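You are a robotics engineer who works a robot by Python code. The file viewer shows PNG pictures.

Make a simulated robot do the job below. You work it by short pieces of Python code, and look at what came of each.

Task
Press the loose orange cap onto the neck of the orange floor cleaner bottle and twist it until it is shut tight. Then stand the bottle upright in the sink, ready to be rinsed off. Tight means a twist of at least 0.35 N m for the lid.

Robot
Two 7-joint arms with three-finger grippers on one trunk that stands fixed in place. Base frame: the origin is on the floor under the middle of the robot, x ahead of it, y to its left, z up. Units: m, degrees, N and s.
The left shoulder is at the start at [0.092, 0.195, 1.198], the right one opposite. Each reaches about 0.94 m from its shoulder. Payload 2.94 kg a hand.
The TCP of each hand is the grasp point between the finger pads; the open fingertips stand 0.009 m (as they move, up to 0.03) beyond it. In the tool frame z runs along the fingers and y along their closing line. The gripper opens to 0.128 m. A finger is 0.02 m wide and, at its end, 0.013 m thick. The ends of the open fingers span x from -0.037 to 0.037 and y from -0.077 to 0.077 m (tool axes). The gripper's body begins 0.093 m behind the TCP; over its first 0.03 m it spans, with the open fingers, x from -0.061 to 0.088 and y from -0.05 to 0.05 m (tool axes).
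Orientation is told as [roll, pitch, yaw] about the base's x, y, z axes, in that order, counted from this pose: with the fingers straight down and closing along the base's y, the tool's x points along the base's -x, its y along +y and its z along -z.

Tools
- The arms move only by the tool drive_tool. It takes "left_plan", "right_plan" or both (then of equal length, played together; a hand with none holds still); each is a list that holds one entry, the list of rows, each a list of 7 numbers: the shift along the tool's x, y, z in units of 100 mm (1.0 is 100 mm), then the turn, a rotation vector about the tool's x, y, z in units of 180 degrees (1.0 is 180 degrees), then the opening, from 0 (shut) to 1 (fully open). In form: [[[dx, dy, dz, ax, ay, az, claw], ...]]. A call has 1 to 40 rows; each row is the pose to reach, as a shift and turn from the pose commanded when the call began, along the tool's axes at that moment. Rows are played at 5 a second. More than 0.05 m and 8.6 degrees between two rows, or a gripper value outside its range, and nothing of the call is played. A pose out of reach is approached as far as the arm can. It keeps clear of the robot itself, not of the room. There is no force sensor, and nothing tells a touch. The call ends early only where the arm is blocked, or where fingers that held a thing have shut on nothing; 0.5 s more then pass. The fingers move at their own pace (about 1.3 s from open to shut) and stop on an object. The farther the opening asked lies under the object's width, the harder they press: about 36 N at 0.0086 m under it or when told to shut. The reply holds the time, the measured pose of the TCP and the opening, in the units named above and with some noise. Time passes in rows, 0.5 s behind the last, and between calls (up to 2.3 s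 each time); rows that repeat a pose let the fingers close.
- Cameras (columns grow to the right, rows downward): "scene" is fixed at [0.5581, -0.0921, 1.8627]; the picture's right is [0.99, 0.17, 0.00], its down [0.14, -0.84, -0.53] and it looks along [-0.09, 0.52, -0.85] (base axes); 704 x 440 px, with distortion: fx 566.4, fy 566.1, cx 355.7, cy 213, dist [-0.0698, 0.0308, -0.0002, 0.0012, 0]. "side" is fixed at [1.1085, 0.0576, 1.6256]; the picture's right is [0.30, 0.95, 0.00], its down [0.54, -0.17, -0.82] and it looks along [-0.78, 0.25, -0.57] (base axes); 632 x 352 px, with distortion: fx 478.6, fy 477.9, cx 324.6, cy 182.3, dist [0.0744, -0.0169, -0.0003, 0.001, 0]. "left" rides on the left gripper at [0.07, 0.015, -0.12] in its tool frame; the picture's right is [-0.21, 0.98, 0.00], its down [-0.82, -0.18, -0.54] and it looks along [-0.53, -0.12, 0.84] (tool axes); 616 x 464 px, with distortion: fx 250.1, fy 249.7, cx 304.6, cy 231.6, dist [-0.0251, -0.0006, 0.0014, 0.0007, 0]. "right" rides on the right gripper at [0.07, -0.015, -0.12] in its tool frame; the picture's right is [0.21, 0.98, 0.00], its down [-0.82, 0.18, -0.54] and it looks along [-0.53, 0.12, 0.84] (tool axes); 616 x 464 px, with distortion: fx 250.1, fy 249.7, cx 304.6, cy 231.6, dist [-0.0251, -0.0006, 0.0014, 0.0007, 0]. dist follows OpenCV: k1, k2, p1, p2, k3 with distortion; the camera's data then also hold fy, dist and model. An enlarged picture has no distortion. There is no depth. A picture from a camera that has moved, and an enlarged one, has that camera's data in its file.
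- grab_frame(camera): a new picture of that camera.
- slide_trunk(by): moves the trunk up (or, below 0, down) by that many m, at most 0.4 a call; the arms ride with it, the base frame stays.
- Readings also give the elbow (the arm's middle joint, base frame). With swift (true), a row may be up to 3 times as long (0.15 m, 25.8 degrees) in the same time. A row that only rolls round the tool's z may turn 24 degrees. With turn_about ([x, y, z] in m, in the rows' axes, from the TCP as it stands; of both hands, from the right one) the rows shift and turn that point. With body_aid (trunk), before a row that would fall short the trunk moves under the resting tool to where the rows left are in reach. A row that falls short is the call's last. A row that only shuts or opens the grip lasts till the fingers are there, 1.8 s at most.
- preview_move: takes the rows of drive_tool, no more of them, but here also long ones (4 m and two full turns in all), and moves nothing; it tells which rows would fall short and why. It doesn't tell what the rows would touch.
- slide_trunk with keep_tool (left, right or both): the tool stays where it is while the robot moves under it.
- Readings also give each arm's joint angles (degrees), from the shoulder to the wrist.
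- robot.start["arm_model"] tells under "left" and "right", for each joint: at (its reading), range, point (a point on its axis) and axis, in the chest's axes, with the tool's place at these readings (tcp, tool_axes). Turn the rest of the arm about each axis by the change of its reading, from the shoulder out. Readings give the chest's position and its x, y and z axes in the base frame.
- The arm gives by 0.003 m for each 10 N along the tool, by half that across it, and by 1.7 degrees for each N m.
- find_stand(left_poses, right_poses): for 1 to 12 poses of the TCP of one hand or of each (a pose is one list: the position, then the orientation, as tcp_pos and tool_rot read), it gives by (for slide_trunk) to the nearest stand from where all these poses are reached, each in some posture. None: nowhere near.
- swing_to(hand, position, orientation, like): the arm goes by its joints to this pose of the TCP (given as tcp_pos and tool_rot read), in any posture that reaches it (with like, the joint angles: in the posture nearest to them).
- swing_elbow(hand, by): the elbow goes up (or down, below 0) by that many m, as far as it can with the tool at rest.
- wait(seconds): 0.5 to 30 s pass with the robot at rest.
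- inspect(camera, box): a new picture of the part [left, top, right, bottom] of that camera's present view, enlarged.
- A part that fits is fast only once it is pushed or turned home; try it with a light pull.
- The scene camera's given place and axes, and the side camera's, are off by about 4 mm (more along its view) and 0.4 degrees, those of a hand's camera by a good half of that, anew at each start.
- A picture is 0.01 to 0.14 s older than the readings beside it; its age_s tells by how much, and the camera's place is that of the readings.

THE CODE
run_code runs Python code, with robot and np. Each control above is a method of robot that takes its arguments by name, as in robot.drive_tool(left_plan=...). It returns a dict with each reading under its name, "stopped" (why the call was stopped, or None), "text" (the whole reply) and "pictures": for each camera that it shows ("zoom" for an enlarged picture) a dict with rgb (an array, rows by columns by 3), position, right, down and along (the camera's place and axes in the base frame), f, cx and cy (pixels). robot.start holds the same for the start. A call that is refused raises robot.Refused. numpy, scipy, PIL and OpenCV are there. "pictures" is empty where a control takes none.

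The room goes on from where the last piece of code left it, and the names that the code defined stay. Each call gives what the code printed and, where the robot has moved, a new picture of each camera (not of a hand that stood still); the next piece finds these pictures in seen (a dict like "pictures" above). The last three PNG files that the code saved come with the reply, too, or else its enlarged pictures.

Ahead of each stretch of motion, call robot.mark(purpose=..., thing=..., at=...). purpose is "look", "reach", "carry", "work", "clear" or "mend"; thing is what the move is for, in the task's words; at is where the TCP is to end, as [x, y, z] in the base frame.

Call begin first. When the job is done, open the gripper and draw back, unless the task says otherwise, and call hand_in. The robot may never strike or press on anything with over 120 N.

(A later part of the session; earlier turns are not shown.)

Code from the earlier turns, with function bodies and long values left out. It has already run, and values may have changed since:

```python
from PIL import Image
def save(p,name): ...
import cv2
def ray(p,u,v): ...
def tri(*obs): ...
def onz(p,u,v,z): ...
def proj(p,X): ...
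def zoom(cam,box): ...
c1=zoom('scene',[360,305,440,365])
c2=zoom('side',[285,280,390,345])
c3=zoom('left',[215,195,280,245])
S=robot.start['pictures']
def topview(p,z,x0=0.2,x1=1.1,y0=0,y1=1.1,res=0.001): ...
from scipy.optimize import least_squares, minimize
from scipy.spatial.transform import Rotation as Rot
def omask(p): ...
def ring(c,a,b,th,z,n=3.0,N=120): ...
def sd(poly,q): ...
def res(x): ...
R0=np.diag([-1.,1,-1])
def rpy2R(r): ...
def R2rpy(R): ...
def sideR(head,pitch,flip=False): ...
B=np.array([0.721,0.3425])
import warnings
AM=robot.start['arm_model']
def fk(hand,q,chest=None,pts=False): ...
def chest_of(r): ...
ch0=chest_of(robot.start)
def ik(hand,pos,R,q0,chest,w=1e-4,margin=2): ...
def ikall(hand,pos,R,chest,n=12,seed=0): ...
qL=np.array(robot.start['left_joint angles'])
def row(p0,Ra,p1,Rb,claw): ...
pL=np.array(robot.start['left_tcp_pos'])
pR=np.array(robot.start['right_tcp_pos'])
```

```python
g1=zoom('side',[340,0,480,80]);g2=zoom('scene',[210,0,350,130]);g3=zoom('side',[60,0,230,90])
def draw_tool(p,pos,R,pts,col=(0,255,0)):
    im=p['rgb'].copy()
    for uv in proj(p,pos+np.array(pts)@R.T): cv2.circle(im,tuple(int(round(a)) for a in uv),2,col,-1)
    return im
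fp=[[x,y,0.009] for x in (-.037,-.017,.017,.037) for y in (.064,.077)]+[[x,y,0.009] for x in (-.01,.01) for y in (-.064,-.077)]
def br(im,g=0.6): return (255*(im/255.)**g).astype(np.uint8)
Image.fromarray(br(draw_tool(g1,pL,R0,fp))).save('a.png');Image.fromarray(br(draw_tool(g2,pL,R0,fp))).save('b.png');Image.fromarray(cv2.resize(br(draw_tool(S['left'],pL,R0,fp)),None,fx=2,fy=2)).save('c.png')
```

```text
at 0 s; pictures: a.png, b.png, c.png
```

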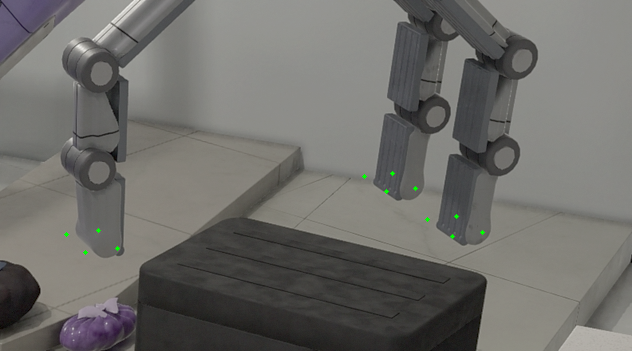

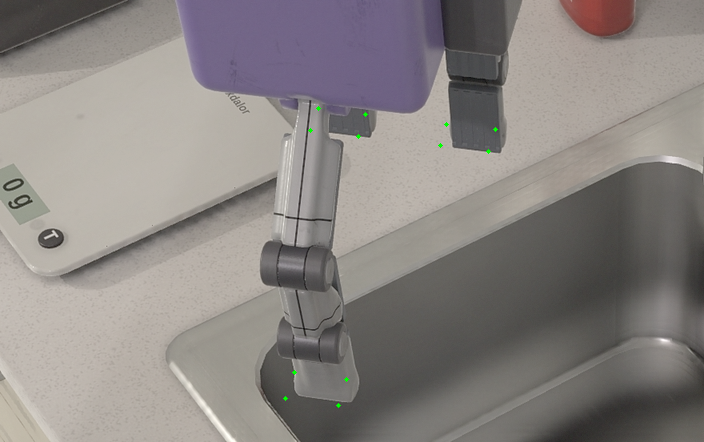

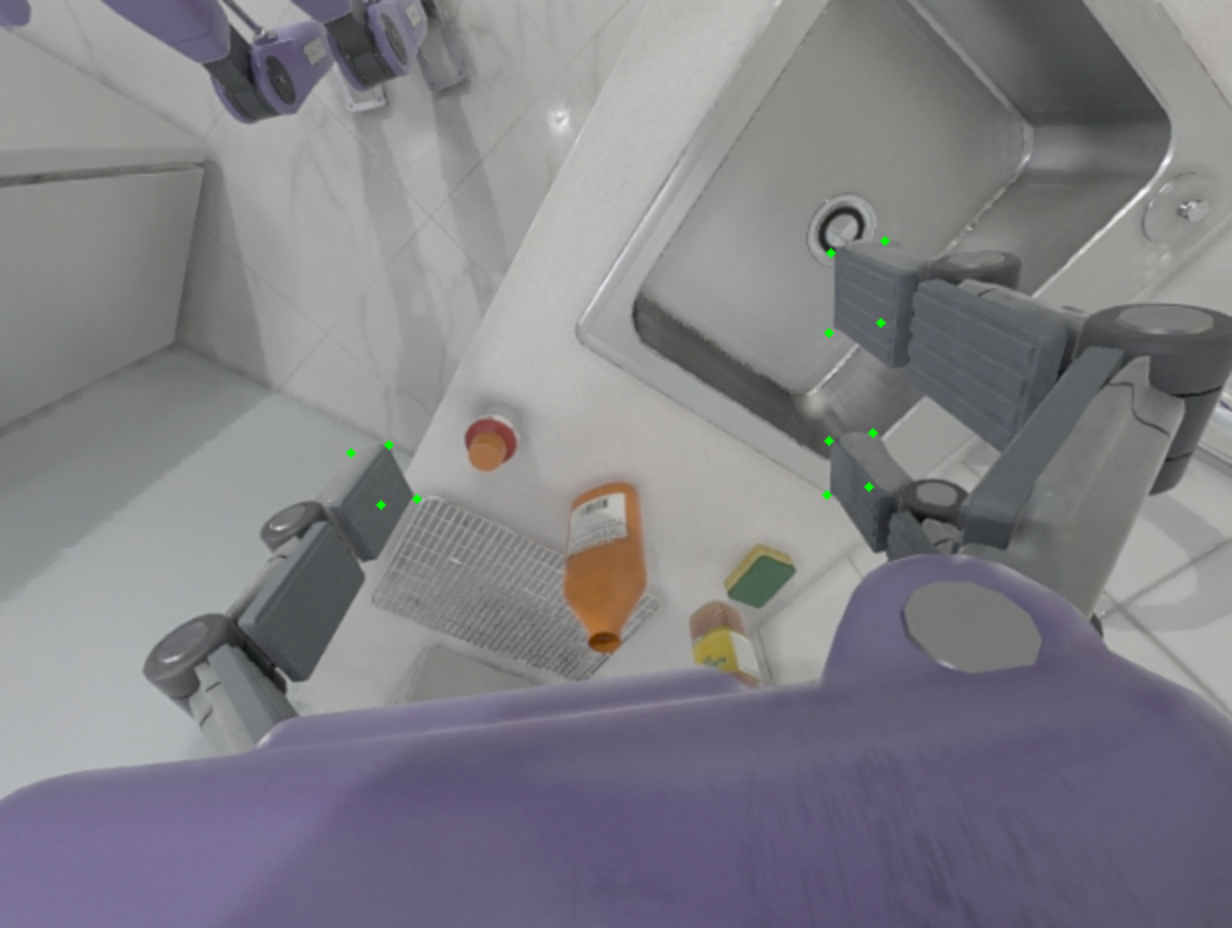

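```python
def Rz(yaw): return rpy2R([0,0,yaw])
qn,e=ik('left',np.array([*B,1.15]),Rz(148),np.array([127,66,-90,50,105,-98,160.]),ch0);print(qn,e)
C=np.array([0.567,0.2385])
for yaw in (100,120,135):
  qc,e=ik('left',np.array([*C,1.10]),Rz(yaw),qn,ch0);print(yaw,qc,e,fk('left',qc,ch0,True)[2][3])
qc,e=ik('left',np.array([*C,1.10]),Rz(120),qn,ch0)
qg,e=ik('left',np.array([*C,.98]),Rz(120),qc,ch0);print(qg,e)
qs,e=ik('left',np.array([.47,.585,.96]),Rz(0),qn-np.array([0,0,0,0,0,0,148]),ch0);print(qs,e,fk('left',qs,ch0,True)[2][3])
for seed in (qc,np.array([100,75,-65,85,105,-90,150.]),np.array([85,70,-50,85,100,-95,150.])):
    qq,e=ik('left',np.array([*C,1.10]),Rz(120),seed,ch0);print('goal',qq,e)
    for s in np.linspace(0,1,9):
        p,R,P=fk('left',qL+(qq-qL)*s,ch0,True);print(round(s,2),p,R2rpy(R),P[3])
```

```text
[127.53   65.764 -88.442  49.811 104.562 -99.315 160.013] 7.308630224958973e-10
100 [120.892  83.006 -79.142 103.205 105.799 -92.758 147.636] 4.02979017245452e-08 [0.319 0.466 1.313]
120 [123.529  83.202 -82.655 103.227 106.596 -91.486 167.264] 2.2338711603860743e-08 [0.317 0.465 1.32 ]
135 [ 166.821   72.388 -144.031  102.219  127.057  -67.083  169.879] 5.864237645888181e-08 [0.293 0.399 1.451]
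[117.306  81.462 -92.705 106.608  99.743 -76.26  168.833] 2.577144326752719e-08
[102.057 111.604 -95.29   89.722 107.562 -70.205  -2.622] 2.7175096288655297e-08 [0.152 0.541 1.303]
goal [123.529  83.202 -82.655 103.227 106.596 -91.486 167.264] 2.2338711603860743e-08
0.0 [0.372 0.423 1.348] [ 0.017 -0.024  0.003] [0.081 0.481 1.426]
0.12 [0.393 0.44  1.306] [-4.199  0.728 19.143] [0.092 0.506 1.392]
0.25 [0.419 0.442 1.262] [-6.44   4.001 36.568] [0.113 0.523 1.361]
0.38 [0.449 0.429 1.221] [-5.941  7.774 52.58 ] [0.141 0.532 1.334]
0.5 [0.48  0.402 1.184] [-3.223 10.207 67.623] [0.175 0.533 1.314]
0.62 [0.509 0.366 1.154] [ 0.281 10.228 81.827] [0.212 0.526 1.302]
0.75 [0.533 0.324 1.13 ] [ 2.812  7.809 95.119] [0.25  0.512 1.299]
0.88 [0.553 0.28  1.112] [  2.95    3.881 107.668] [0.286 0.491 1.305]
1.0 [0.567 0.238 1.1  ] [  0.  -0. 120.] [0.317 0.465 1.32 ]
goal [113.85   82.069 -69.662 103.082 103.573 -96.339 168.563] 1.2806045228853948e-08
0.0 [0.372 0.423 1.348] [ 0.017 -0.024  0.003] [0.081 0.481 1.426]
0.12 [0.393 0.439 1.308] [-3.469  0.777 18.877] [0.094 0.505 1.393]
0.25 [0.418 0.442 1.266] [-5.187  3.595 36.28 ] [0.115 0.522 1.362]
0.38 [0.447 0.43  1.225] [-4.588  6.717 52.434] [0.143 0.531 1.334]
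0.5 [0.477 0.407 1.189] [-2.196  8.626 67.631] [0.177 0.533 1.311]
0.62 [0.505 0.372 1.158] [ 0.737  8.49  81.937] [0.214 0.528 1.295]
0.75 [0.53  0.331 1.133] [ 2.743  6.362 95.298] [0.252 0.514 1.287]
0.88 [0.551 0.285 1.114] [  2.672   3.086 107.859] [0.289 0.494 1.286]
1.0 [0.567 0.238 1.1  ] [  0.      0.    119.999] [0.324 0.468 1.294]
goal [ 102.592   78.991  -53.851  102.745   99.332 -103.112  169.928] 1.316151157671602e-08
0.0 [0.372 0.423 1.348] [ 0.017 -0.024  0.003] [0.081 0.481 1.426]
0.12 [0.393 0.438 1.309] [-2.658  0.934 18.434] [0.097 0.505 1.393]
0.25 [0.417 0.441 1.268] [-3.743  3.319 35.66 ] [0.12  0.522 1.361]
0.38 [0.445 0.431 1.229] [-2.958  5.731 51.837] [0.149 0.532 1.331]
0.5 [0.474 0.41  1.193] [-0.858  7.013 67.127] [0.183 0.534 1.305]
0.62 [0.502 0.378 1.162] [ 1.474  6.613 81.54 ] [0.22  0.528 1.284]
0.75 [0.528 0.337 1.136] [ 2.866  4.716 95.049] [0.258 0.515 1.268]
0.88 [0.55  0.29  1.115] [  2.471   2.126 107.784] [0.297 0.495 1.259]
1.0 [0.567 0.238 1.1  ] [  0.      0.    119.999] [0.334 0.468 1.257]
at 0 s; pictures: none, as the robot has not moved
```

```python
robot.mark(purpose='reach',thing='loose orange cap',at=[0.567,0.2385,0.99])
r=robot.swing_to(hand='left',position=[0.567,0.2385,1.10],orientation=[0,0,110],like=[122,83,-81,103,106,-92,157])
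print(r['text'])
```

```text
Traceback (most recent call last):
  File "code13", line 3, in <module>
    r=robot.swing_to(hand='left',position=[0.567,0.2385,1.10],orientation=[0,0,110],like=[122,83,-81,103,106,-92,157])
Refused: it found no way there; nothing moved
at 0 s; pictures: scene, side
```

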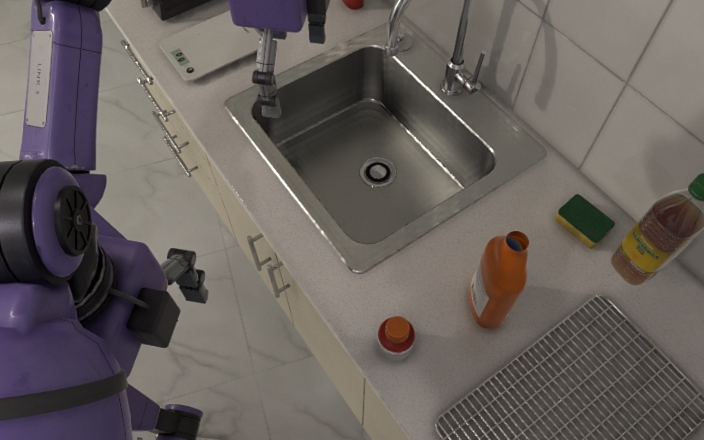

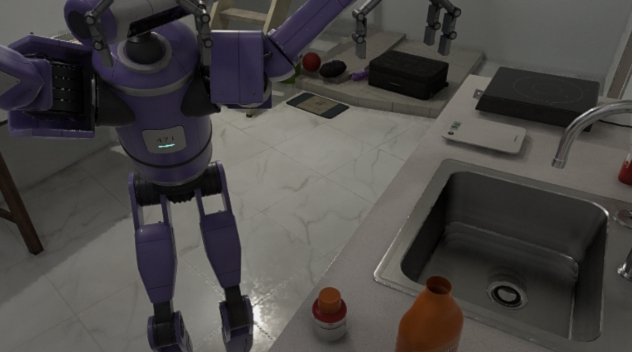

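```python
def pv(hand,p0,Ra,poses):
    return robot.preview_move(**{hand+'_plan':[[row(p0,Ra,p,R,1) for p,R in poses]]})['text']
for yaw in (0,60,110,148,-60):
    print(yaw,'cap',pv('left',pL,R0,[([*C,1.10],Rz(yaw)),([*C,.99],Rz(yaw))]))
    print(yaw,'neck',pv('left',pL,R0,[([*B,1.14],Rz(yaw))]))
qq=np.array([122,83,-81,103,106,-92,157.])
poses=[fk('left',qL+(qq-qL)*s,ch0) for s in np.linspace(0,1,9)[1:]]
print(pv('left',pL,R0,poses+[([*C,.99],Rz(110)),([*C,1.1],Rz(110)),([*B,1.17],Rz(140))]))
```

```text
0 cap every row is in reach
0 neck left hand would fall short: row 1 (row 1: joint 2 at its end (1 is at the shoulder); short by 0.064 m and 0.0 degrees; the last pose is in reach with the trunk moved by 0.1 m; with body_aid the robot looks for a place from which the rows are in reach)
60 cap every row is in reach
60 neck left hand would fall short: row 1 (row 1: joint 2 at its end (1 is at the shoulder); short by 0.064 m and 10.0 degrees; the last pose is in reach with the trunk moved by 0.1 m; with body_aid the robot looks for a place from which the rows are in reach)
110 cap every row is in reach
110 neck left hand would fall short: row 1 (row 1: joint 2 at its end (1 is at the shoulder); short by 0.064 m and 16.0 degrees; the last pose is in reach with the trunk moved by 0.1 m; with body_aid the robot looks for a place from which the rows are in reach)
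148 cap left hand would fall short: row 1, 2 (row 1: joint 2, 7 at its end (1 is at the shoulder); short by 0.013 m and 5.0 degrees; another posture of the arm reaches the last pose; with body_aid the robot looks for a place from which the rows are in reach)
148 neck left hand would fall short: row 1 (row 1: joint 2 at its end (1 is at the shoulder); short by 0.064 m and 22.0 degrees; no clear posture reaches the last pose from here; it does with the tool turned by [3.0, -15.0, 0.0] degrees about the base axes; with body_aid the robot looks for a place from which the rows are in reach)
-60 cap every row is in reach
-60 neck left hand would fall short: row 1 (row 1: joint 2 at its end (1 is at the shoulder); short by 0.064 m and 10.0 degrees; the last pose is in reach with the trunk moved by 0.1 m; with body_aid the robot looks for a place from which the rows are in reach)
left hand would fall short: row 11 (row 11: joint 2 at its end (1 is at the shoulder); short by 0.079 m and 12.0 degrees; the last pose is in reach with the trunk moved by 0.1 m; with body_aid the robot looks for a place from which the rows are in reach)
at 0 s; pictures: scene, side
```

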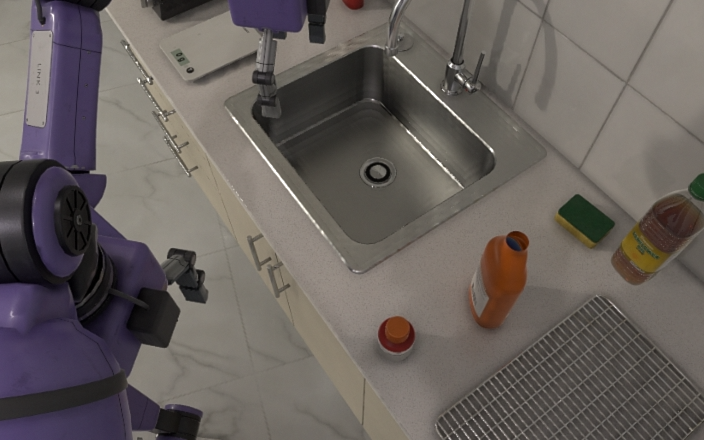

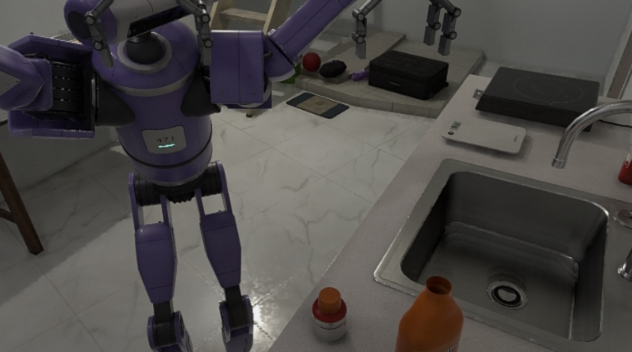

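```python
cands=[]
for yaw in (100,70,30):
    for seed in ([113,82,-69,103,103,-96,150.],[95,75,-45,103,97,-105,150.]):
        sd_=np.array(seed);sd_[6]=yaw+48
        q,e=ik('left',np.array([*C,1.09]),Rz(yaw),sd_,ch0);cands.append((yaw,q))
r=None
for yaw,q in cands:
    try:
        r=robot.swing_to(hand='left',position=[0.567,0.2385,1.09],orientation=[0,0,yaw],like=[float(a) for a in q]);print(yaw,q);print(r['text']);break
    except robot.Refused as ex: print(yaw,q,ex)
```

```text
100 [112.319  82.    -69.159 103.603 102.772 -95.562 148.749] it found no way there; nothing moved
100 [  97.133   77.071  -47.478  103.101   96.62  -105.363  150.415] it found no way there; nothing moved
70 [112.297  82.    -69.129 103.61  102.767 -95.573 118.757] it found no way there; nothing moved
70 [  97.029   77.022  -47.321  103.105   96.57  -105.444  120.429] it found no way there; nothing moved
30 [112.29   82.006 -69.121 103.619 102.768 -95.574  78.759] it found no way there; nothing moved
30 [  97.021   77.027  -47.312  103.114   96.573 -105.444   80.432] it found no way there; nothing moved
at 0 s; pictures: scene, side
```

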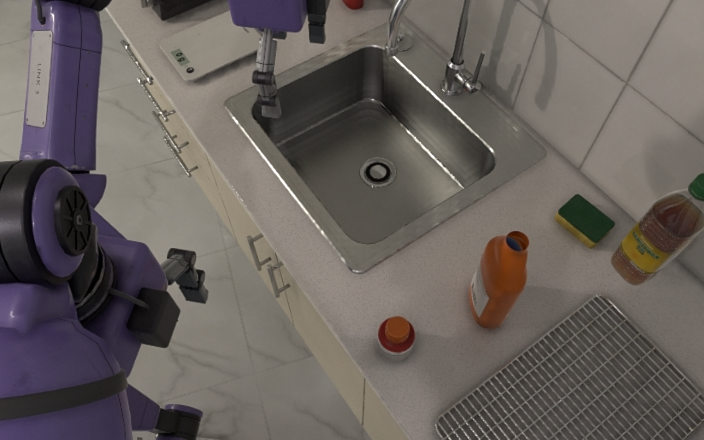

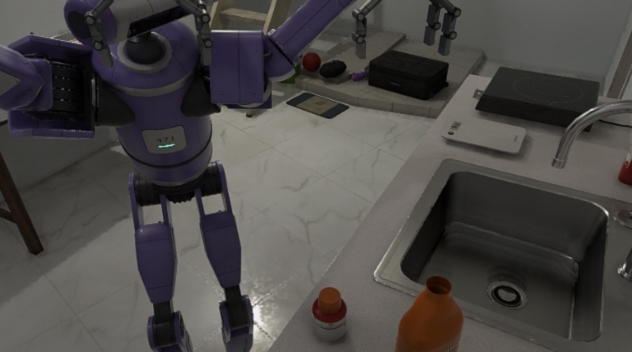

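```python
import time,itertools
def bez(P,n):
    P=[np.array(p,float) for p in P];out=[]
    for t in np.linspace(0,1,n+1)[1:]:
        Q=P
        while len(Q)>1: Q=[a*(1-t)+b*t for a,b in zip(Q[:-1],Q[1:])]
        out.append(Q[0])
    return out
t0=time.time()
for cp in ([.37,.42,1.1],[.45,.42,1.1],[.5,.5,1.1],[.55,.55,1.2],[.37,.3,1.1],[.3,.4,1.1],[.45,.55,1.05],[.4,.5,1.0],[.6,.45,1.1],[.5,.3,1.3]):
    ps=bez([pL,cp,[*C,1.08]],10)
    poses=[(p,Rz(10*(i+1))) for i,p in enumerate(ps)]
    print(cp,pv('left',pL,R0,poses+[([*C,.99],Rz(100)),([*C,1.1],Rz(100)),([*B,1.17],Rz(130))])[:140],round(time.time()-t0))
```

```text
[0.37, 0.42, 1.1] left hand would fall short: row 13 (row 13: joint 2 at its end (1 is at the shoulder); short by 0.078 m and 12.0 degrees; the last pose is i 1
[0.45, 0.42, 1.1] left hand would fall short: row 13 (row 13: joint 2 at its end (1 is at the shoulder); short by 0.078 m and 12.0 degrees; the last pose is i 1
[0.5, 0.5, 1.1] left hand would fall short: row 13 (row 13: joint 2 at its end (1 is at the shoulder); short by 0.078 m and 12.0 degrees; the last pose is i 2
[0.55, 0.55, 1.2] left hand would fall short: row 13 (row 13: joint 2 at its end (1 is at the shoulder); short by 0.078 m and 12.0 degrees; the last pose is i 3
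[0.37, 0.3, 1.1] left hand would fall short: row 13 (row 13: joint 2 at its end (1 is at the shoulder); short by 0.078 m and 12.0 degrees; the last pose is i 3
[0.3, 0.4, 1.1] left hand would fall short: row 13 (row 13: joint 2 at its end (1 is at the shoulder); short by 0.078 m and 12.0 degrees; the last pose is i 4
[0.45, 0.55, 1.05] left hand would fall short: row 13 (row 13: joint 2 at its end (1 is at the shoulder); short by 0.078 m and 12.0 degrees; the last pose is i 4
[0.4, 0.5, 1.0] left hand would fall short: row 13 (row 13: joint 2 at its end (1 is at the shoulder); short by 0.078 m and 12.0 degrees; the last pose is i 5
[0.6, 0.45, 1.1] left hand would fall short: row 13 (row 13: joint 2 at its end (1 is at the shoulder); short by 0.078 m and 12.0 degrees; the last pose is i 5
[0.5, 0.3, 1.3] left hand would fall short: row 13 (row 13: joint 2 at its end (1 is at the shoulder); short by 0.078 m and 12.0 degrees; the last pose is i 6
at 0 s; pictures: scene, side
```

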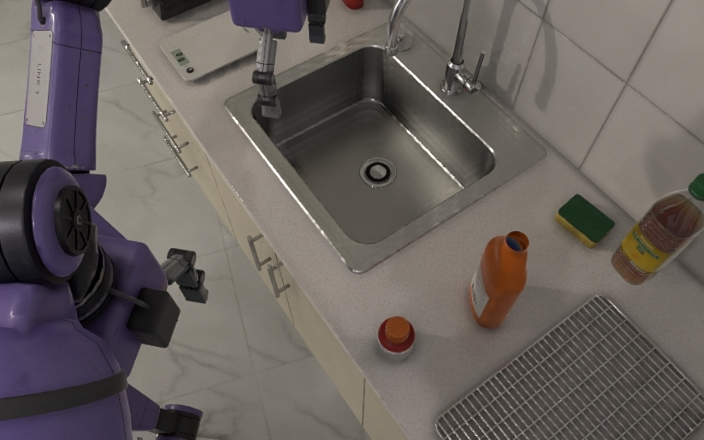

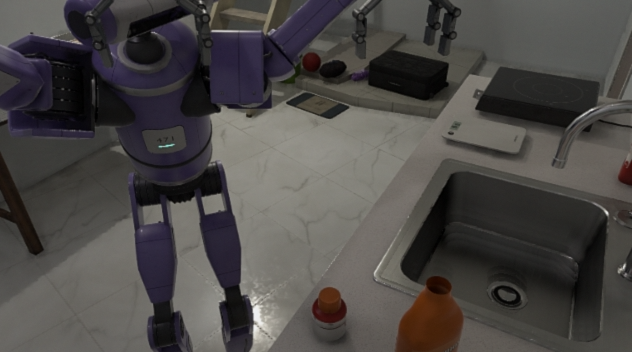

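```python
from scipy.spatial.transform import Slerp
cmd={'left':[pL.copy(),R0.copy(),1.0],'right':[pR.copy(),rpy2R([0.1,0,0]),1.0]}
last=robot.start
def show(r,hands=('left','right')):
    print('t',r['clock'],'stopped',r['stopped'])
    for h in hands: print(' ',h,r[h+'_tcp_pos'],r[h+'_tool_rot'],r[h+'_opening'],r[h+'_joint angles'],'| cmd',np.round(cmd[h][0],4).tolist(),np.round(R2rpy(cmd[h][1]),1).tolist())
def plans(**tr):
    return {h+'_plan':[[[float(a) for a in row(cmd[h][0],cmd[h][1],p,R,c)] for p,R,c in T]] for h,T in tr.items()}
def play(**tr):
    global last
    r=robot.drive_tool(**plans(**tr));last=r
    for h,T in tr.items(): cmd[h]=[np.array(T[-1][0],float),T[-1][1].copy(),T[-1][2]]
    if r['stopped']: print(r['text'])
    return r
def prev(**tr): return robot.preview_move(**plans(**tr))['text']
def seg(a,b,n,ctrl=(),ease=False):
    sl=Slerp([0,1],Rot.from_matrix([a[1],b[1]]));out=[]
    for t in np.linspace(0,1,n+1)[1:]:
        if ease: t=0.5*t+0.5*(3*t*t-2*t**3)
        Q=[np.array(p,float) for p in (a[0],*ctrl,b[0])]
        while len(Q)>1: Q=[u*(1-t)+v*t for u,v in zip(Q[:-1],Q[1:])]
        out.append((Q[0],sl(t).as_matrix(),a[2]+(b[2]-a[2])*t))
    return out
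robot.mark(purpose='reach',thing='loose orange cap',at=[0.567,0.2385,0.99])
r=play(left=seg(cmd['left'],([0.43,0.42,1.24],Rz(38),0.55),5));print(r['text'])
try:
    r=robot.swing_to(hand='left',position=[0.567,0.2385,1.08],orientation=[0,0,110],like=[122,83,-81,103,106,-92,157]);last=r
    cmd['left']=[np.array([0.567,0.2385,1.08]),Rz(110),0.55];print(r['text'])
except robot.Refused as ex: print(ex)
```

```text
clock: 1.5
left_tcp_pos: [0.4313, 0.4218, 1.239]
left_tool_rot: [0.1, -0.1, 38.1]
left_opening: 0.0706
left_joint angles: [50.5, 132.2, -12.2, 100.3, 130.1, -95.1, 52.1]
left_elbow: [0.1004, 0.4766, 1.4305]
right_tcp_pos: [0.3365, 0.0289, 1.36]
right_tool_rot: [0.2, 0.0, 0.0]
right_opening: 0.1279
right_joint angles: [147.1, 48.1, -51.0, 101.5, -46.2, 115.2, -75.4]
right_elbow: [0.3896, -0.2609, 1.4332]
left joints allow a turn about the tool's z of: [230.0, -130.0]
trunk travel left (down, up): [-0.416, 0.131]
chest position: [0.0523, 0.0, 1.2077]
chest axes: [[0.8859, 0.0001, -0.464], [0.0, 1.0, 0.0001], [0.464, -0.0001, 0.8859]]
it found no way there; nothing moved
at 2 s; pictures: scene, left, side
```

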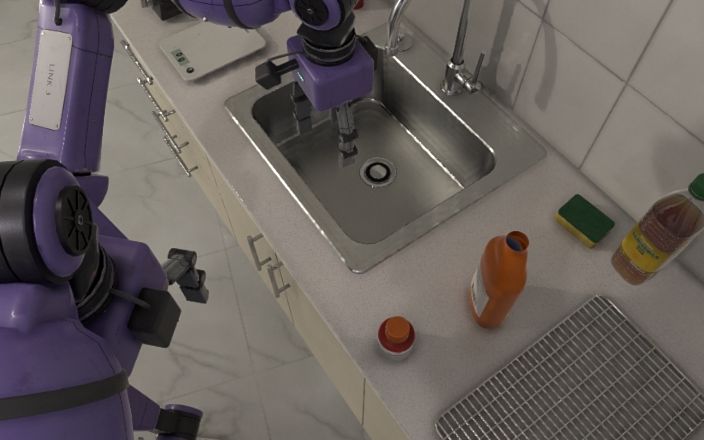

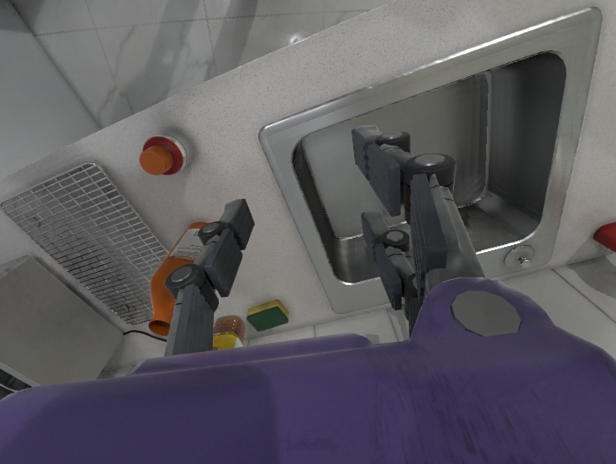

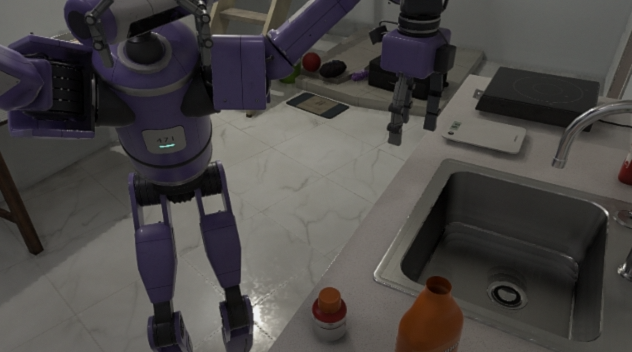

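```python
S1=dict(seen);r1=last
d1=zoom('left',[130,125,200,185]);d2=zoom('left',[135,210,235,345]);d3=zoom('side',[350,0,480,160])
```

```text
at 2 s; pictures: 091_zoom.png, 092_zoom.png, 093_zoom.png
```

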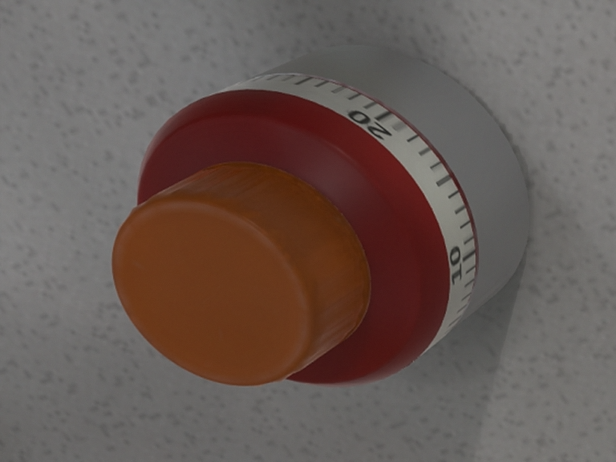

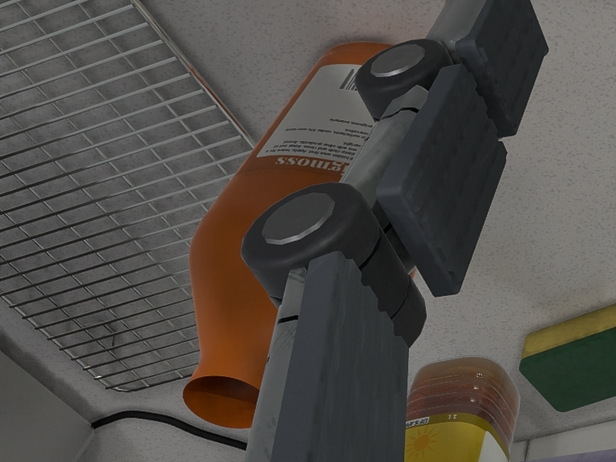

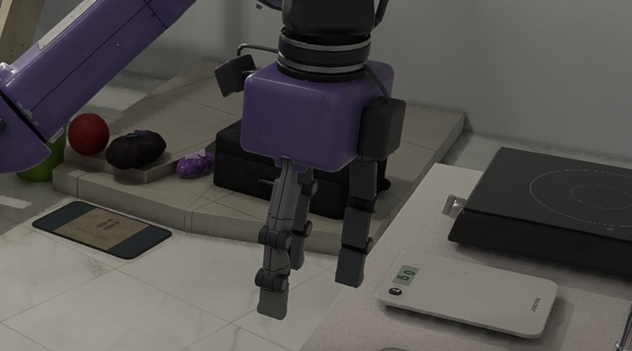

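```python
def brs(p,name,g=0.6): Image.fromarray(br(p['rgb'],g)).save(name)
e1=zoom('left',[335,115,415,195]);e2=zoom('left',[345,200,415,270]);e3=zoom('left',[205,190,275,260])
brs(e1,'a.png');brs(e2,'b.png');brs(e3,'c.png')
```

```text
at 2 s; pictures: a.png, b.png, c.png
```

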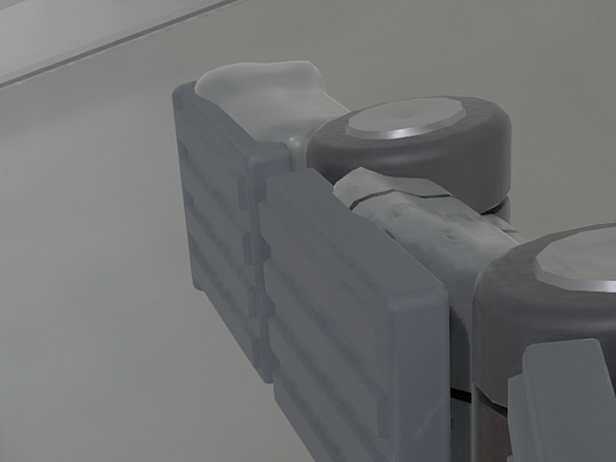

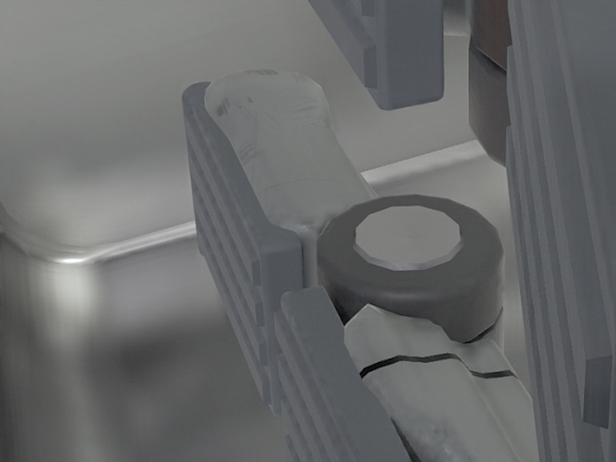

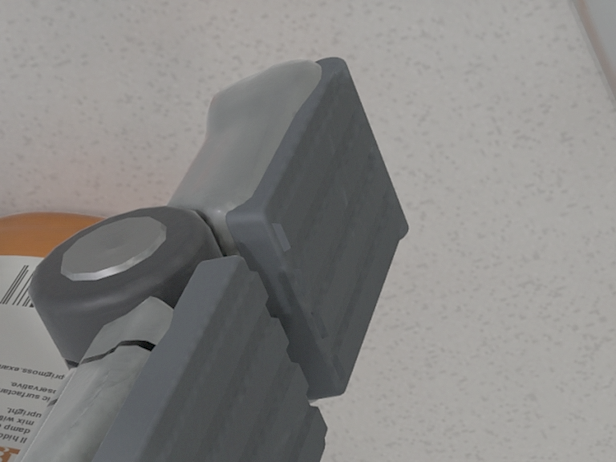

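```python
np.set_printoptions(precision=4,suppress=True,linewidth=170)
def pose_of(r,h): return np.array(r[h+'_tcp_pos']),rpy2R(r[h+'_tool_rot'])
def toolcam(p,r,h):
    pos,R=pose_of(r,h);q=dict(p);q['position']=R.T@(p['position']-pos)
    for k in('right','down','along'): q[k]=R.T@p[k]
    return q
E1,E2,E3=[toolcam(p,r1,'left') for p in(e1,e2,e3)]
for E in (E1,E2,E3):print(E['position'],E['right'],E['down'],E['along'])
def resf(x):
    xi,xo,w,zt,zb,dx,dy=x;h=0.0353;o=np.array([dx,dy,0])
    O=[(E1,(172,88),(xo,h,zt)),(E1,(195,290),(xi,h,zt)),(E1,(248,155),(xo,h,zb)),(E1,(263,382),(xi,h,zb)),
       (E2,(182,92),(-xi,h,zt)),(E2,(200,252),(-xo,h,zt)),(E2,(260,240),(-xi,h,zb)),(E2,(268,405),(-xo,h,zb)),
       (E3,(343,58),(w,-h,zt)),(E3,(410,230),(-w,-h,zt)),(E3,(265,208),(w,-h,zb)),(E3,(343,395),(-w,-h,zb))]
    return np.concatenate([proj(p,np.array(X)+o)[0]-uv for p,uv,X in O])
f=least_squares(resf,[.017,.037,.01,.025,0,0,0],x_scale=.001);print(f.x,f.fun.round(1))
print('cap',tri((d1,213,292),(c3,262,313)),tri((d1,213,292),(c1,334,161),(c2,273,85)),onz(d1,213,292,.991))
p,R=pose_of(r1,'left');print(proj(d3,p+np.array([[0,-.04,.025],[-.027,.04,.025]])@R.T))
```

```text
[ 0.069   0.0153 -0.1201] [-0.2137  0.9769  0.0004] [-0.8226 -0.1798 -0.5395] [-0.527  -0.1156  0.842 ]
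[ 0.069   0.0153 -0.1201] [-0.2137  0.9769  0.0004] [-0.8226 -0.1798 -0.5395] [-0.527  -0.1156  0.842 ]
[ 0.069   0.0153 -0.1201] [-0.2137  0.9769  0.0004] [-0.8226 -0.1798 -0.5395] [-0.527  -0.1156  0.842 ]
[ 0.0165  0.0356  0.0096  0.0218 -0.0057  0.0025 -0.0003] [ 8.6  1.4  6.6 -4.4 -9.8  3.1 -4.6  4.2  7.4 -4.   6.4 -5.9 -7.3  4.2 -0.  11.4 -5.4 -0.6 -7.4 -2.4  3.1 -4.7  5.7 -4.3]
cap (array([0.3833, 0.3777, 1.3258]), [0.0021, 0.0021]) (array([0.5687, 0.2372, 0.994 ]), [0.0021, 0.0015, 0.0007]) [0.5687 0.2345 0.991 ]
[[270.591  306.3843]
 [345.3567 275.3616]]
at 2 s; pictures: none, as the robot has not moved
```

```python
ch=chest_of(last)
pl,Rl,_=cmd['left']
for W in ((.65,.38),(.64,.40),(.63,.38),(.62,.37),(.66,.42),(.65,.44)):
  print(W,pv('left',pl,Rl,[([*C,1.08],Rz(110)),([*C,1.0],Rz(110)),([*C,1.1],Rz(110)),([*W,1.2],Rz(130)),([*W,1.15],Rz(130)),([*W,1.15],Rz(0)),([*W,1.15],Rz(-170))])[:200])
  q,e=ik('left',np.array([*W,1.2]),Rz(130),np.array([-40,143,70,70,110,-90,150.]),ch);print('   ',q.round(1),round(e,4))
  for head in (11.5,30,45):
    print('   R',head,pv('right',pR,R0,[([.58,.314,1.06],sideR(11.5,15)),([*B,1.01],sideR(11.5,15)),([*W,1.01],sideR(head,15))])[:200])
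print(pv('left',pl,Rl,[([*B,1.19],Rz(100))]))
print(pv('left',pl,Rl,[([*B,1.15],Rz(100))]))
print(pv('left',pl,Rl,[([*B,1.08],Rz(100))]))
print(pv('left',pl,Rl,[([*B,1.0],Rz(100))]))
```

```text
(0.65, 0.38) left hand would fall short: row 7 (row 7: joint 2, 7 at its end (1 is at the shoulder); short by 0.002 m and 23.0 degrees; another posture of the arm reaches the last pose; with body_aid the robot loo
    [ -37.5  144.9   71.8   51.1  116.  -100.   138.2] 0.0
   R 11.5 right hand would fall short: row 3 (row 3: the arm would meet the robot's body; short by 0.028 m and 0.0 degrees; another posture of the arm reaches the last pose; with body_aid the robot looks for a 
   R 30 every row is in reach
   R 45 right hand would fall short: row 3 (row 3: the arm would meet the robot's body; short by 0.027 m and 13.0 degrees; another posture of the arm reaches the last pose; with body_aid the robot looks for a
(0.64, 0.4) left hand would fall short: row 7 (row 7: joint 2, 7 at its end (1 is at the shoulder); short by 0.002 m and 19.0 degrees; another posture of the arm reaches the last pose; with body_aid the robot loo
    [-34.2 142.9  65.6  52.6 118.8 -98.6 136.2] 0.0
   R 11.5 right hand would fall short: row 3 (row 3: the arm would meet the robot's body; short by 0.061 m and 0.0 degrees; no clear posture reaches the last pose from here; it does with the tool turned by [4.0
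   R 30 every row is in reach
   R 45 right hand would fall short: row 3 (row 3: the arm would meet the robot's body; short by 0.03 m and 11.0 degrees; another posture of the arm reaches the last pose; with body_aid the robot looks for a 
(0.63, 0.38) left hand would fall short: row 7 (row 7: joint 2, 7 at its end (1 is at the shoulder); short by 0.002 m and 23.0 degrees; another posture of the arm reaches the last pose; with body_aid the robot loo
    [-33.  141.2  66.9  58.8 118.1 -98.2 141.1] 0.0
   R 11.5 right hand would fall short: row 3 (row 3: the arm would meet the robot's body; short by 0.033 m and 0.0 degrees; another posture of the arm reaches the last pose; with body_aid the robot looks for a 
   R 30 every row is in reach
   R 45 right hand would fall short: row 3 (row 3: joint 5 at its end (1 is at the shoulder); short by 0.029 m and 11.0 degrees; another posture of the arm reaches the last pose; with body_aid the robot looks
(0.62, 0.37) left hand would fall short: row 7 (row 7: joint 2, 7 at its end (1 is at the shoulder); short by 0.001 m and 25.0 degrees; another posture of the arm reaches the last pose; with body_aid the robot loo
    [-31.7 139.6  67.1  63.3 117.9 -97.9 144. ] 0.0
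   R 11.5 right hand would fall short: row 3 (row 3: the arm would meet the robot's body; short by 0.009 m and 0.0 degrees; another posture of the arm reaches the last pose; with body_aid the robot looks for a 
   R 30 every row is in reach
   R 45 right hand would fall short: row 3 (row 3: joint 5 at its end (1 is at the shoulder); short by 0.03 m and 11.0 degrees; another posture of the arm reaches the last pose; with body_aid the robot looks 
(0.66, 0.42) left hand would fall short: row 7 (row 7: joint 2, 7 at its end (1 is at the shoulder); short by 0.001 m and 16.0 degrees; another posture of the arm reaches the last pose; with body_aid the robot loo
    [ -47.4  145.    90.    42.9  103.2 -105.1  132.5] 0.0045
   R 11.5 right hand would fall short: row 3 (row 3: the arm would meet the robot's body; short by 0.073 m and 0.0 degrees; no clear posture reaches the last pose from here; it does with the tool turned by [4.0
   R 30 right hand would fall short: row 3 (row 3: the arm would meet the robot's body; short by 0.012 m and 2.0 degrees; another posture of the arm reaches the last pose; with body_aid the robot looks for a 
   R 45 right hand would fall short: row 3 (row 3: the arm would meet the robot's body; short by 0.03 m and 11.0 degrees; another posture of the arm reaches the last pose; with body_aid the robot looks for a 
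(0.65, 0.44) left hand would fall short: row 7 (row 7: joint 2, 7 at its end (1 is at the shoulder); short by 0.001 m and 13.0 degrees; another posture of the arm reaches the last pose; with body_aid the robot loo
    [ -39.8  145.    70.9   40.8  115.  -101.6  128.1] 0.0
   R 11.5 right hand would fall short: row 3 (row 3: the arm would meet the robot's body; short by 0.1 m and 0.0 degrees; no clear posture reaches the last pose from here; it does with the tool turned by [8.0, 
   R 30 right hand would fall short: row 3 (row 3: the arm would meet the robot's body; short by 0.055 m and 9.0 degrees; another posture of the arm reaches the last pose; with body_aid the robot looks for a 
   R 45 right hand would fall short: row 3 (row 3: the arm would meet the robot's body; short by 0.039 m and 12.0 degrees; another posture of the arm reaches the last pose; with body_aid the robot looks for a
left hand would fall short: row 1 (row 1: joint 2 at its end (1 is at the shoulder); short by 0.064 m and 13.0 degrees; the last pose is in reach with the trunk moved by 0.1 m; with body_aid the robot looks for a place from which the rows are in reach)
left hand would fall short: row 1 (row 1: joint 2 at its end (1 is at the shoulder); short by 0.057 m and 12.0 degrees; the last pose is in reach with the trunk moved by 0.1 m; with body_aid the robot looks for a place from which the rows are in reach)
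left hand would fall short: row 1 (row 1: joint 2 at its end (1 is at the shoulder); short by 0.051 m and 9.0 degrees; the last pose is in reach with the trunk moved by 0.05 m; with body_aid the robot looks for a place from which the rows are in reach)
left hand would fall short: row 1 (row 1: joint 2 at its end (1 is at the shoulder); short by 0.056 m and 9.0 degrees; another posture of the arm reaches the last pose; with body_aid the robot looks for a place from which the rows are in reach)
at 2 s; pictures: scene, side
```

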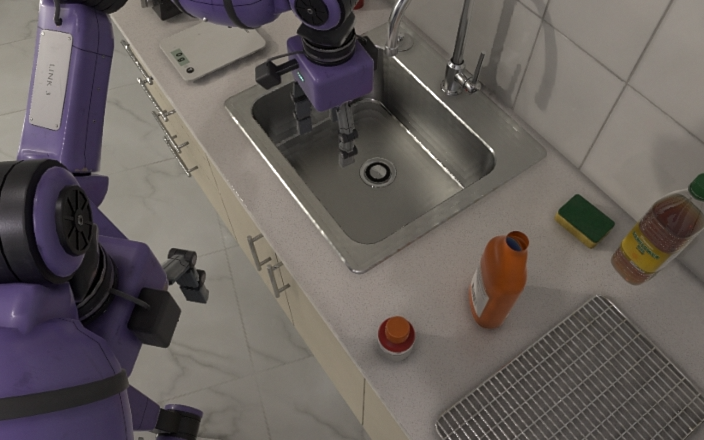

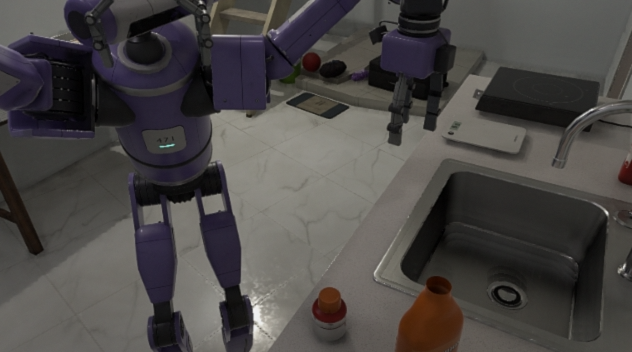

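```python
C=np.array([0.568,0.2375])
Rg=Rz(120);tgt=np.array([*C,1.045])-0.005*Rg[:,1]
T=seg(cmd['left'],(tgt,Rg,0.47),12,ctrl=([tgt[0],tgt[1],1.18],))
print(prev(left=T))
r=play(left=T);show(r,['left']);r2=r
h1=zoom('left',[215,90,405,280]);h2=zoom('side',[270,235,400,345]);h3=zoom('scene',[345,270,455,370])
```

```text
every row is in reach
t 4.4 stopped None
  left [0.5734, 0.2422, 1.0456] [0.2, -0.3, 119.8] 0.0614 [-24.6, 144.6, 44.7, 95.3, 124.7, -67.3, 154.6] | cmd [0.5723, 0.24, 1.045] [0.0, 0.0, 120.0]
at 4 s; pictures: scene, left, side, 128_zoom.png, 129_zoom.png, 130_zoom.png
```

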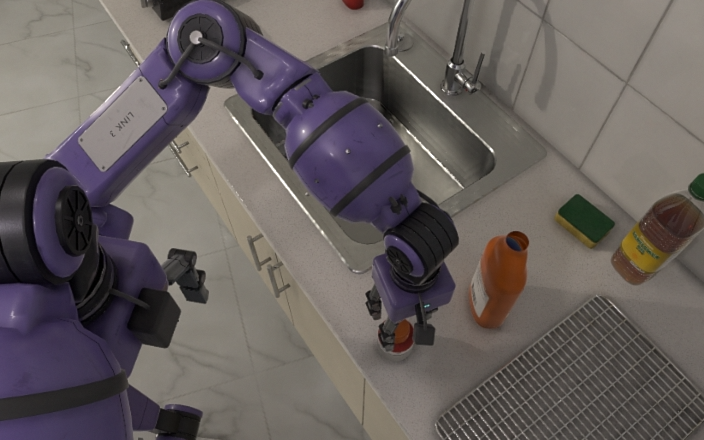

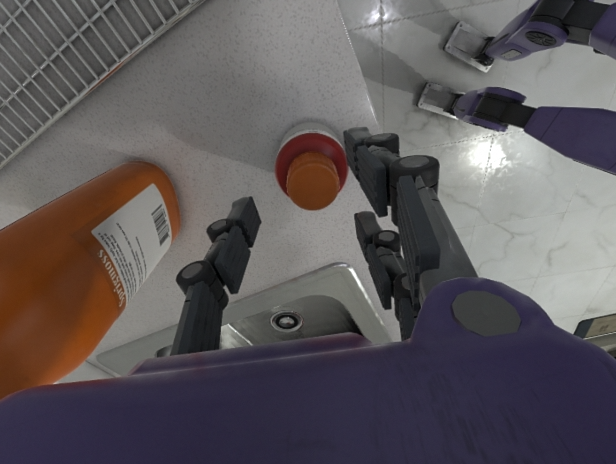

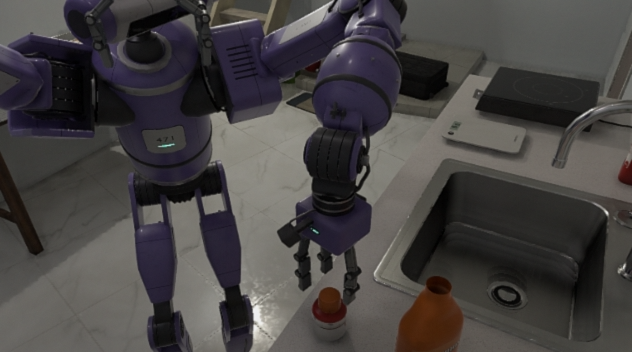

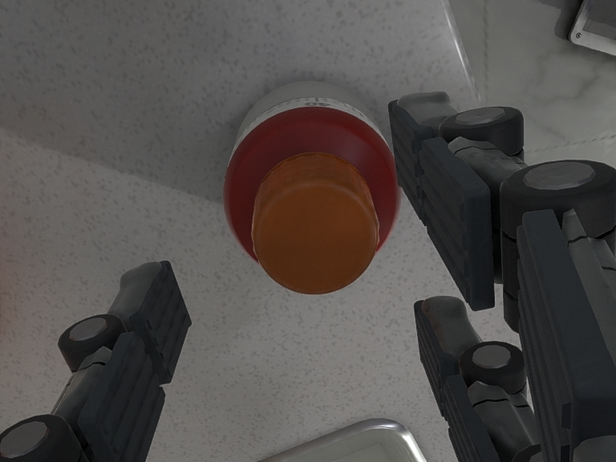

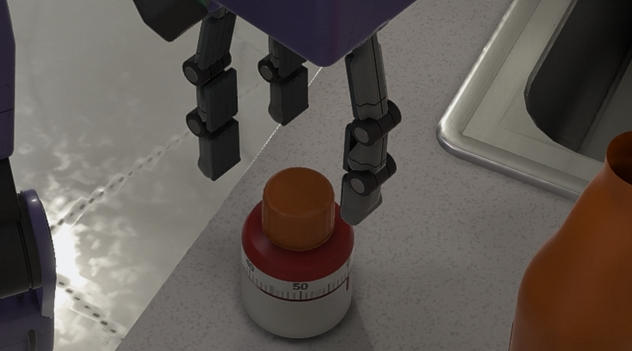

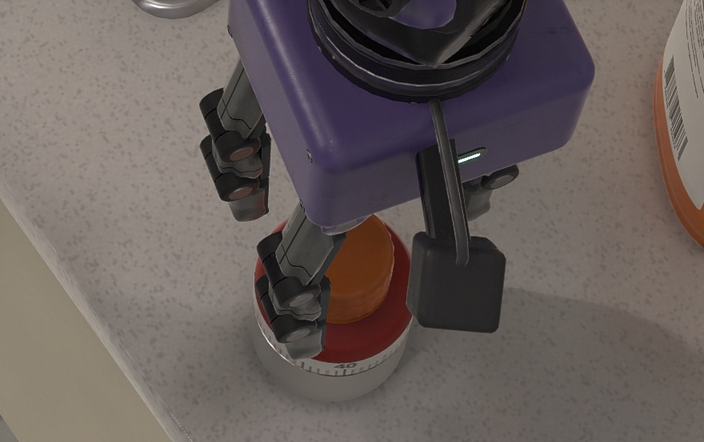

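```python
S2=dict(seen)
for i in range(4):
    g=robot.grab_frame(camera='left');print(list(g.keys()) if i==0 else '',g.get('left_tcp_pos'),g.get('left_tool_rot'),g['pictures']['left']['position'],g['pictures']['left']['along'])
print(fk('left',r2['left_joint angles'],chest_of(r2))[0],fk('left',r1['left_joint angles'],chest_of(r1))[0])
for p,rr in((S['left'],robot.start),(S1['left'],r1),(S2['left'],r2)):
    t=toolcam(p,rr,'left');print(t['position'],t['right'],t['along'])
k1=zoom('left',[265,115,360,220]);k2=zoom('left',[255,255,375,345]);brs(k1,'a.png');brs(k2,'b.png');brs(h1,'c.png')
```

```text
['stopped', 'text', 'taken', 'pictures'] None None [0.5957 0.1728 1.1644] [-0.1654  0.5183 -0.839 ]
 None None [0.5957 0.1728 1.1644] [-0.1654  0.5183 -0.839 ]
 None None [0.5957 0.1728 1.1644] [-0.1654  0.5183 -0.839 ]
 None None [0.5957 0.1728 1.1644] [-0.1654  0.5183 -0.839 ]
[0.5731 0.2407 1.0448] [0.4309 0.4224 1.2397]
[ 0.0696  0.0167 -0.1192] [-0.2158  0.9764 -0.0009] [-0.5274 -0.1158  0.8417]
[ 0.069   0.0153 -0.1201] [-0.2137  0.9769  0.0004] [-0.527  -0.1156  0.842 ]
[ 0.0707  0.0156 -0.1191] [-0.2138  0.9768  0.0017] [-0.5276 -0.117   0.8414]
at 4 s; pictures: a.png, b.png, c.png
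```

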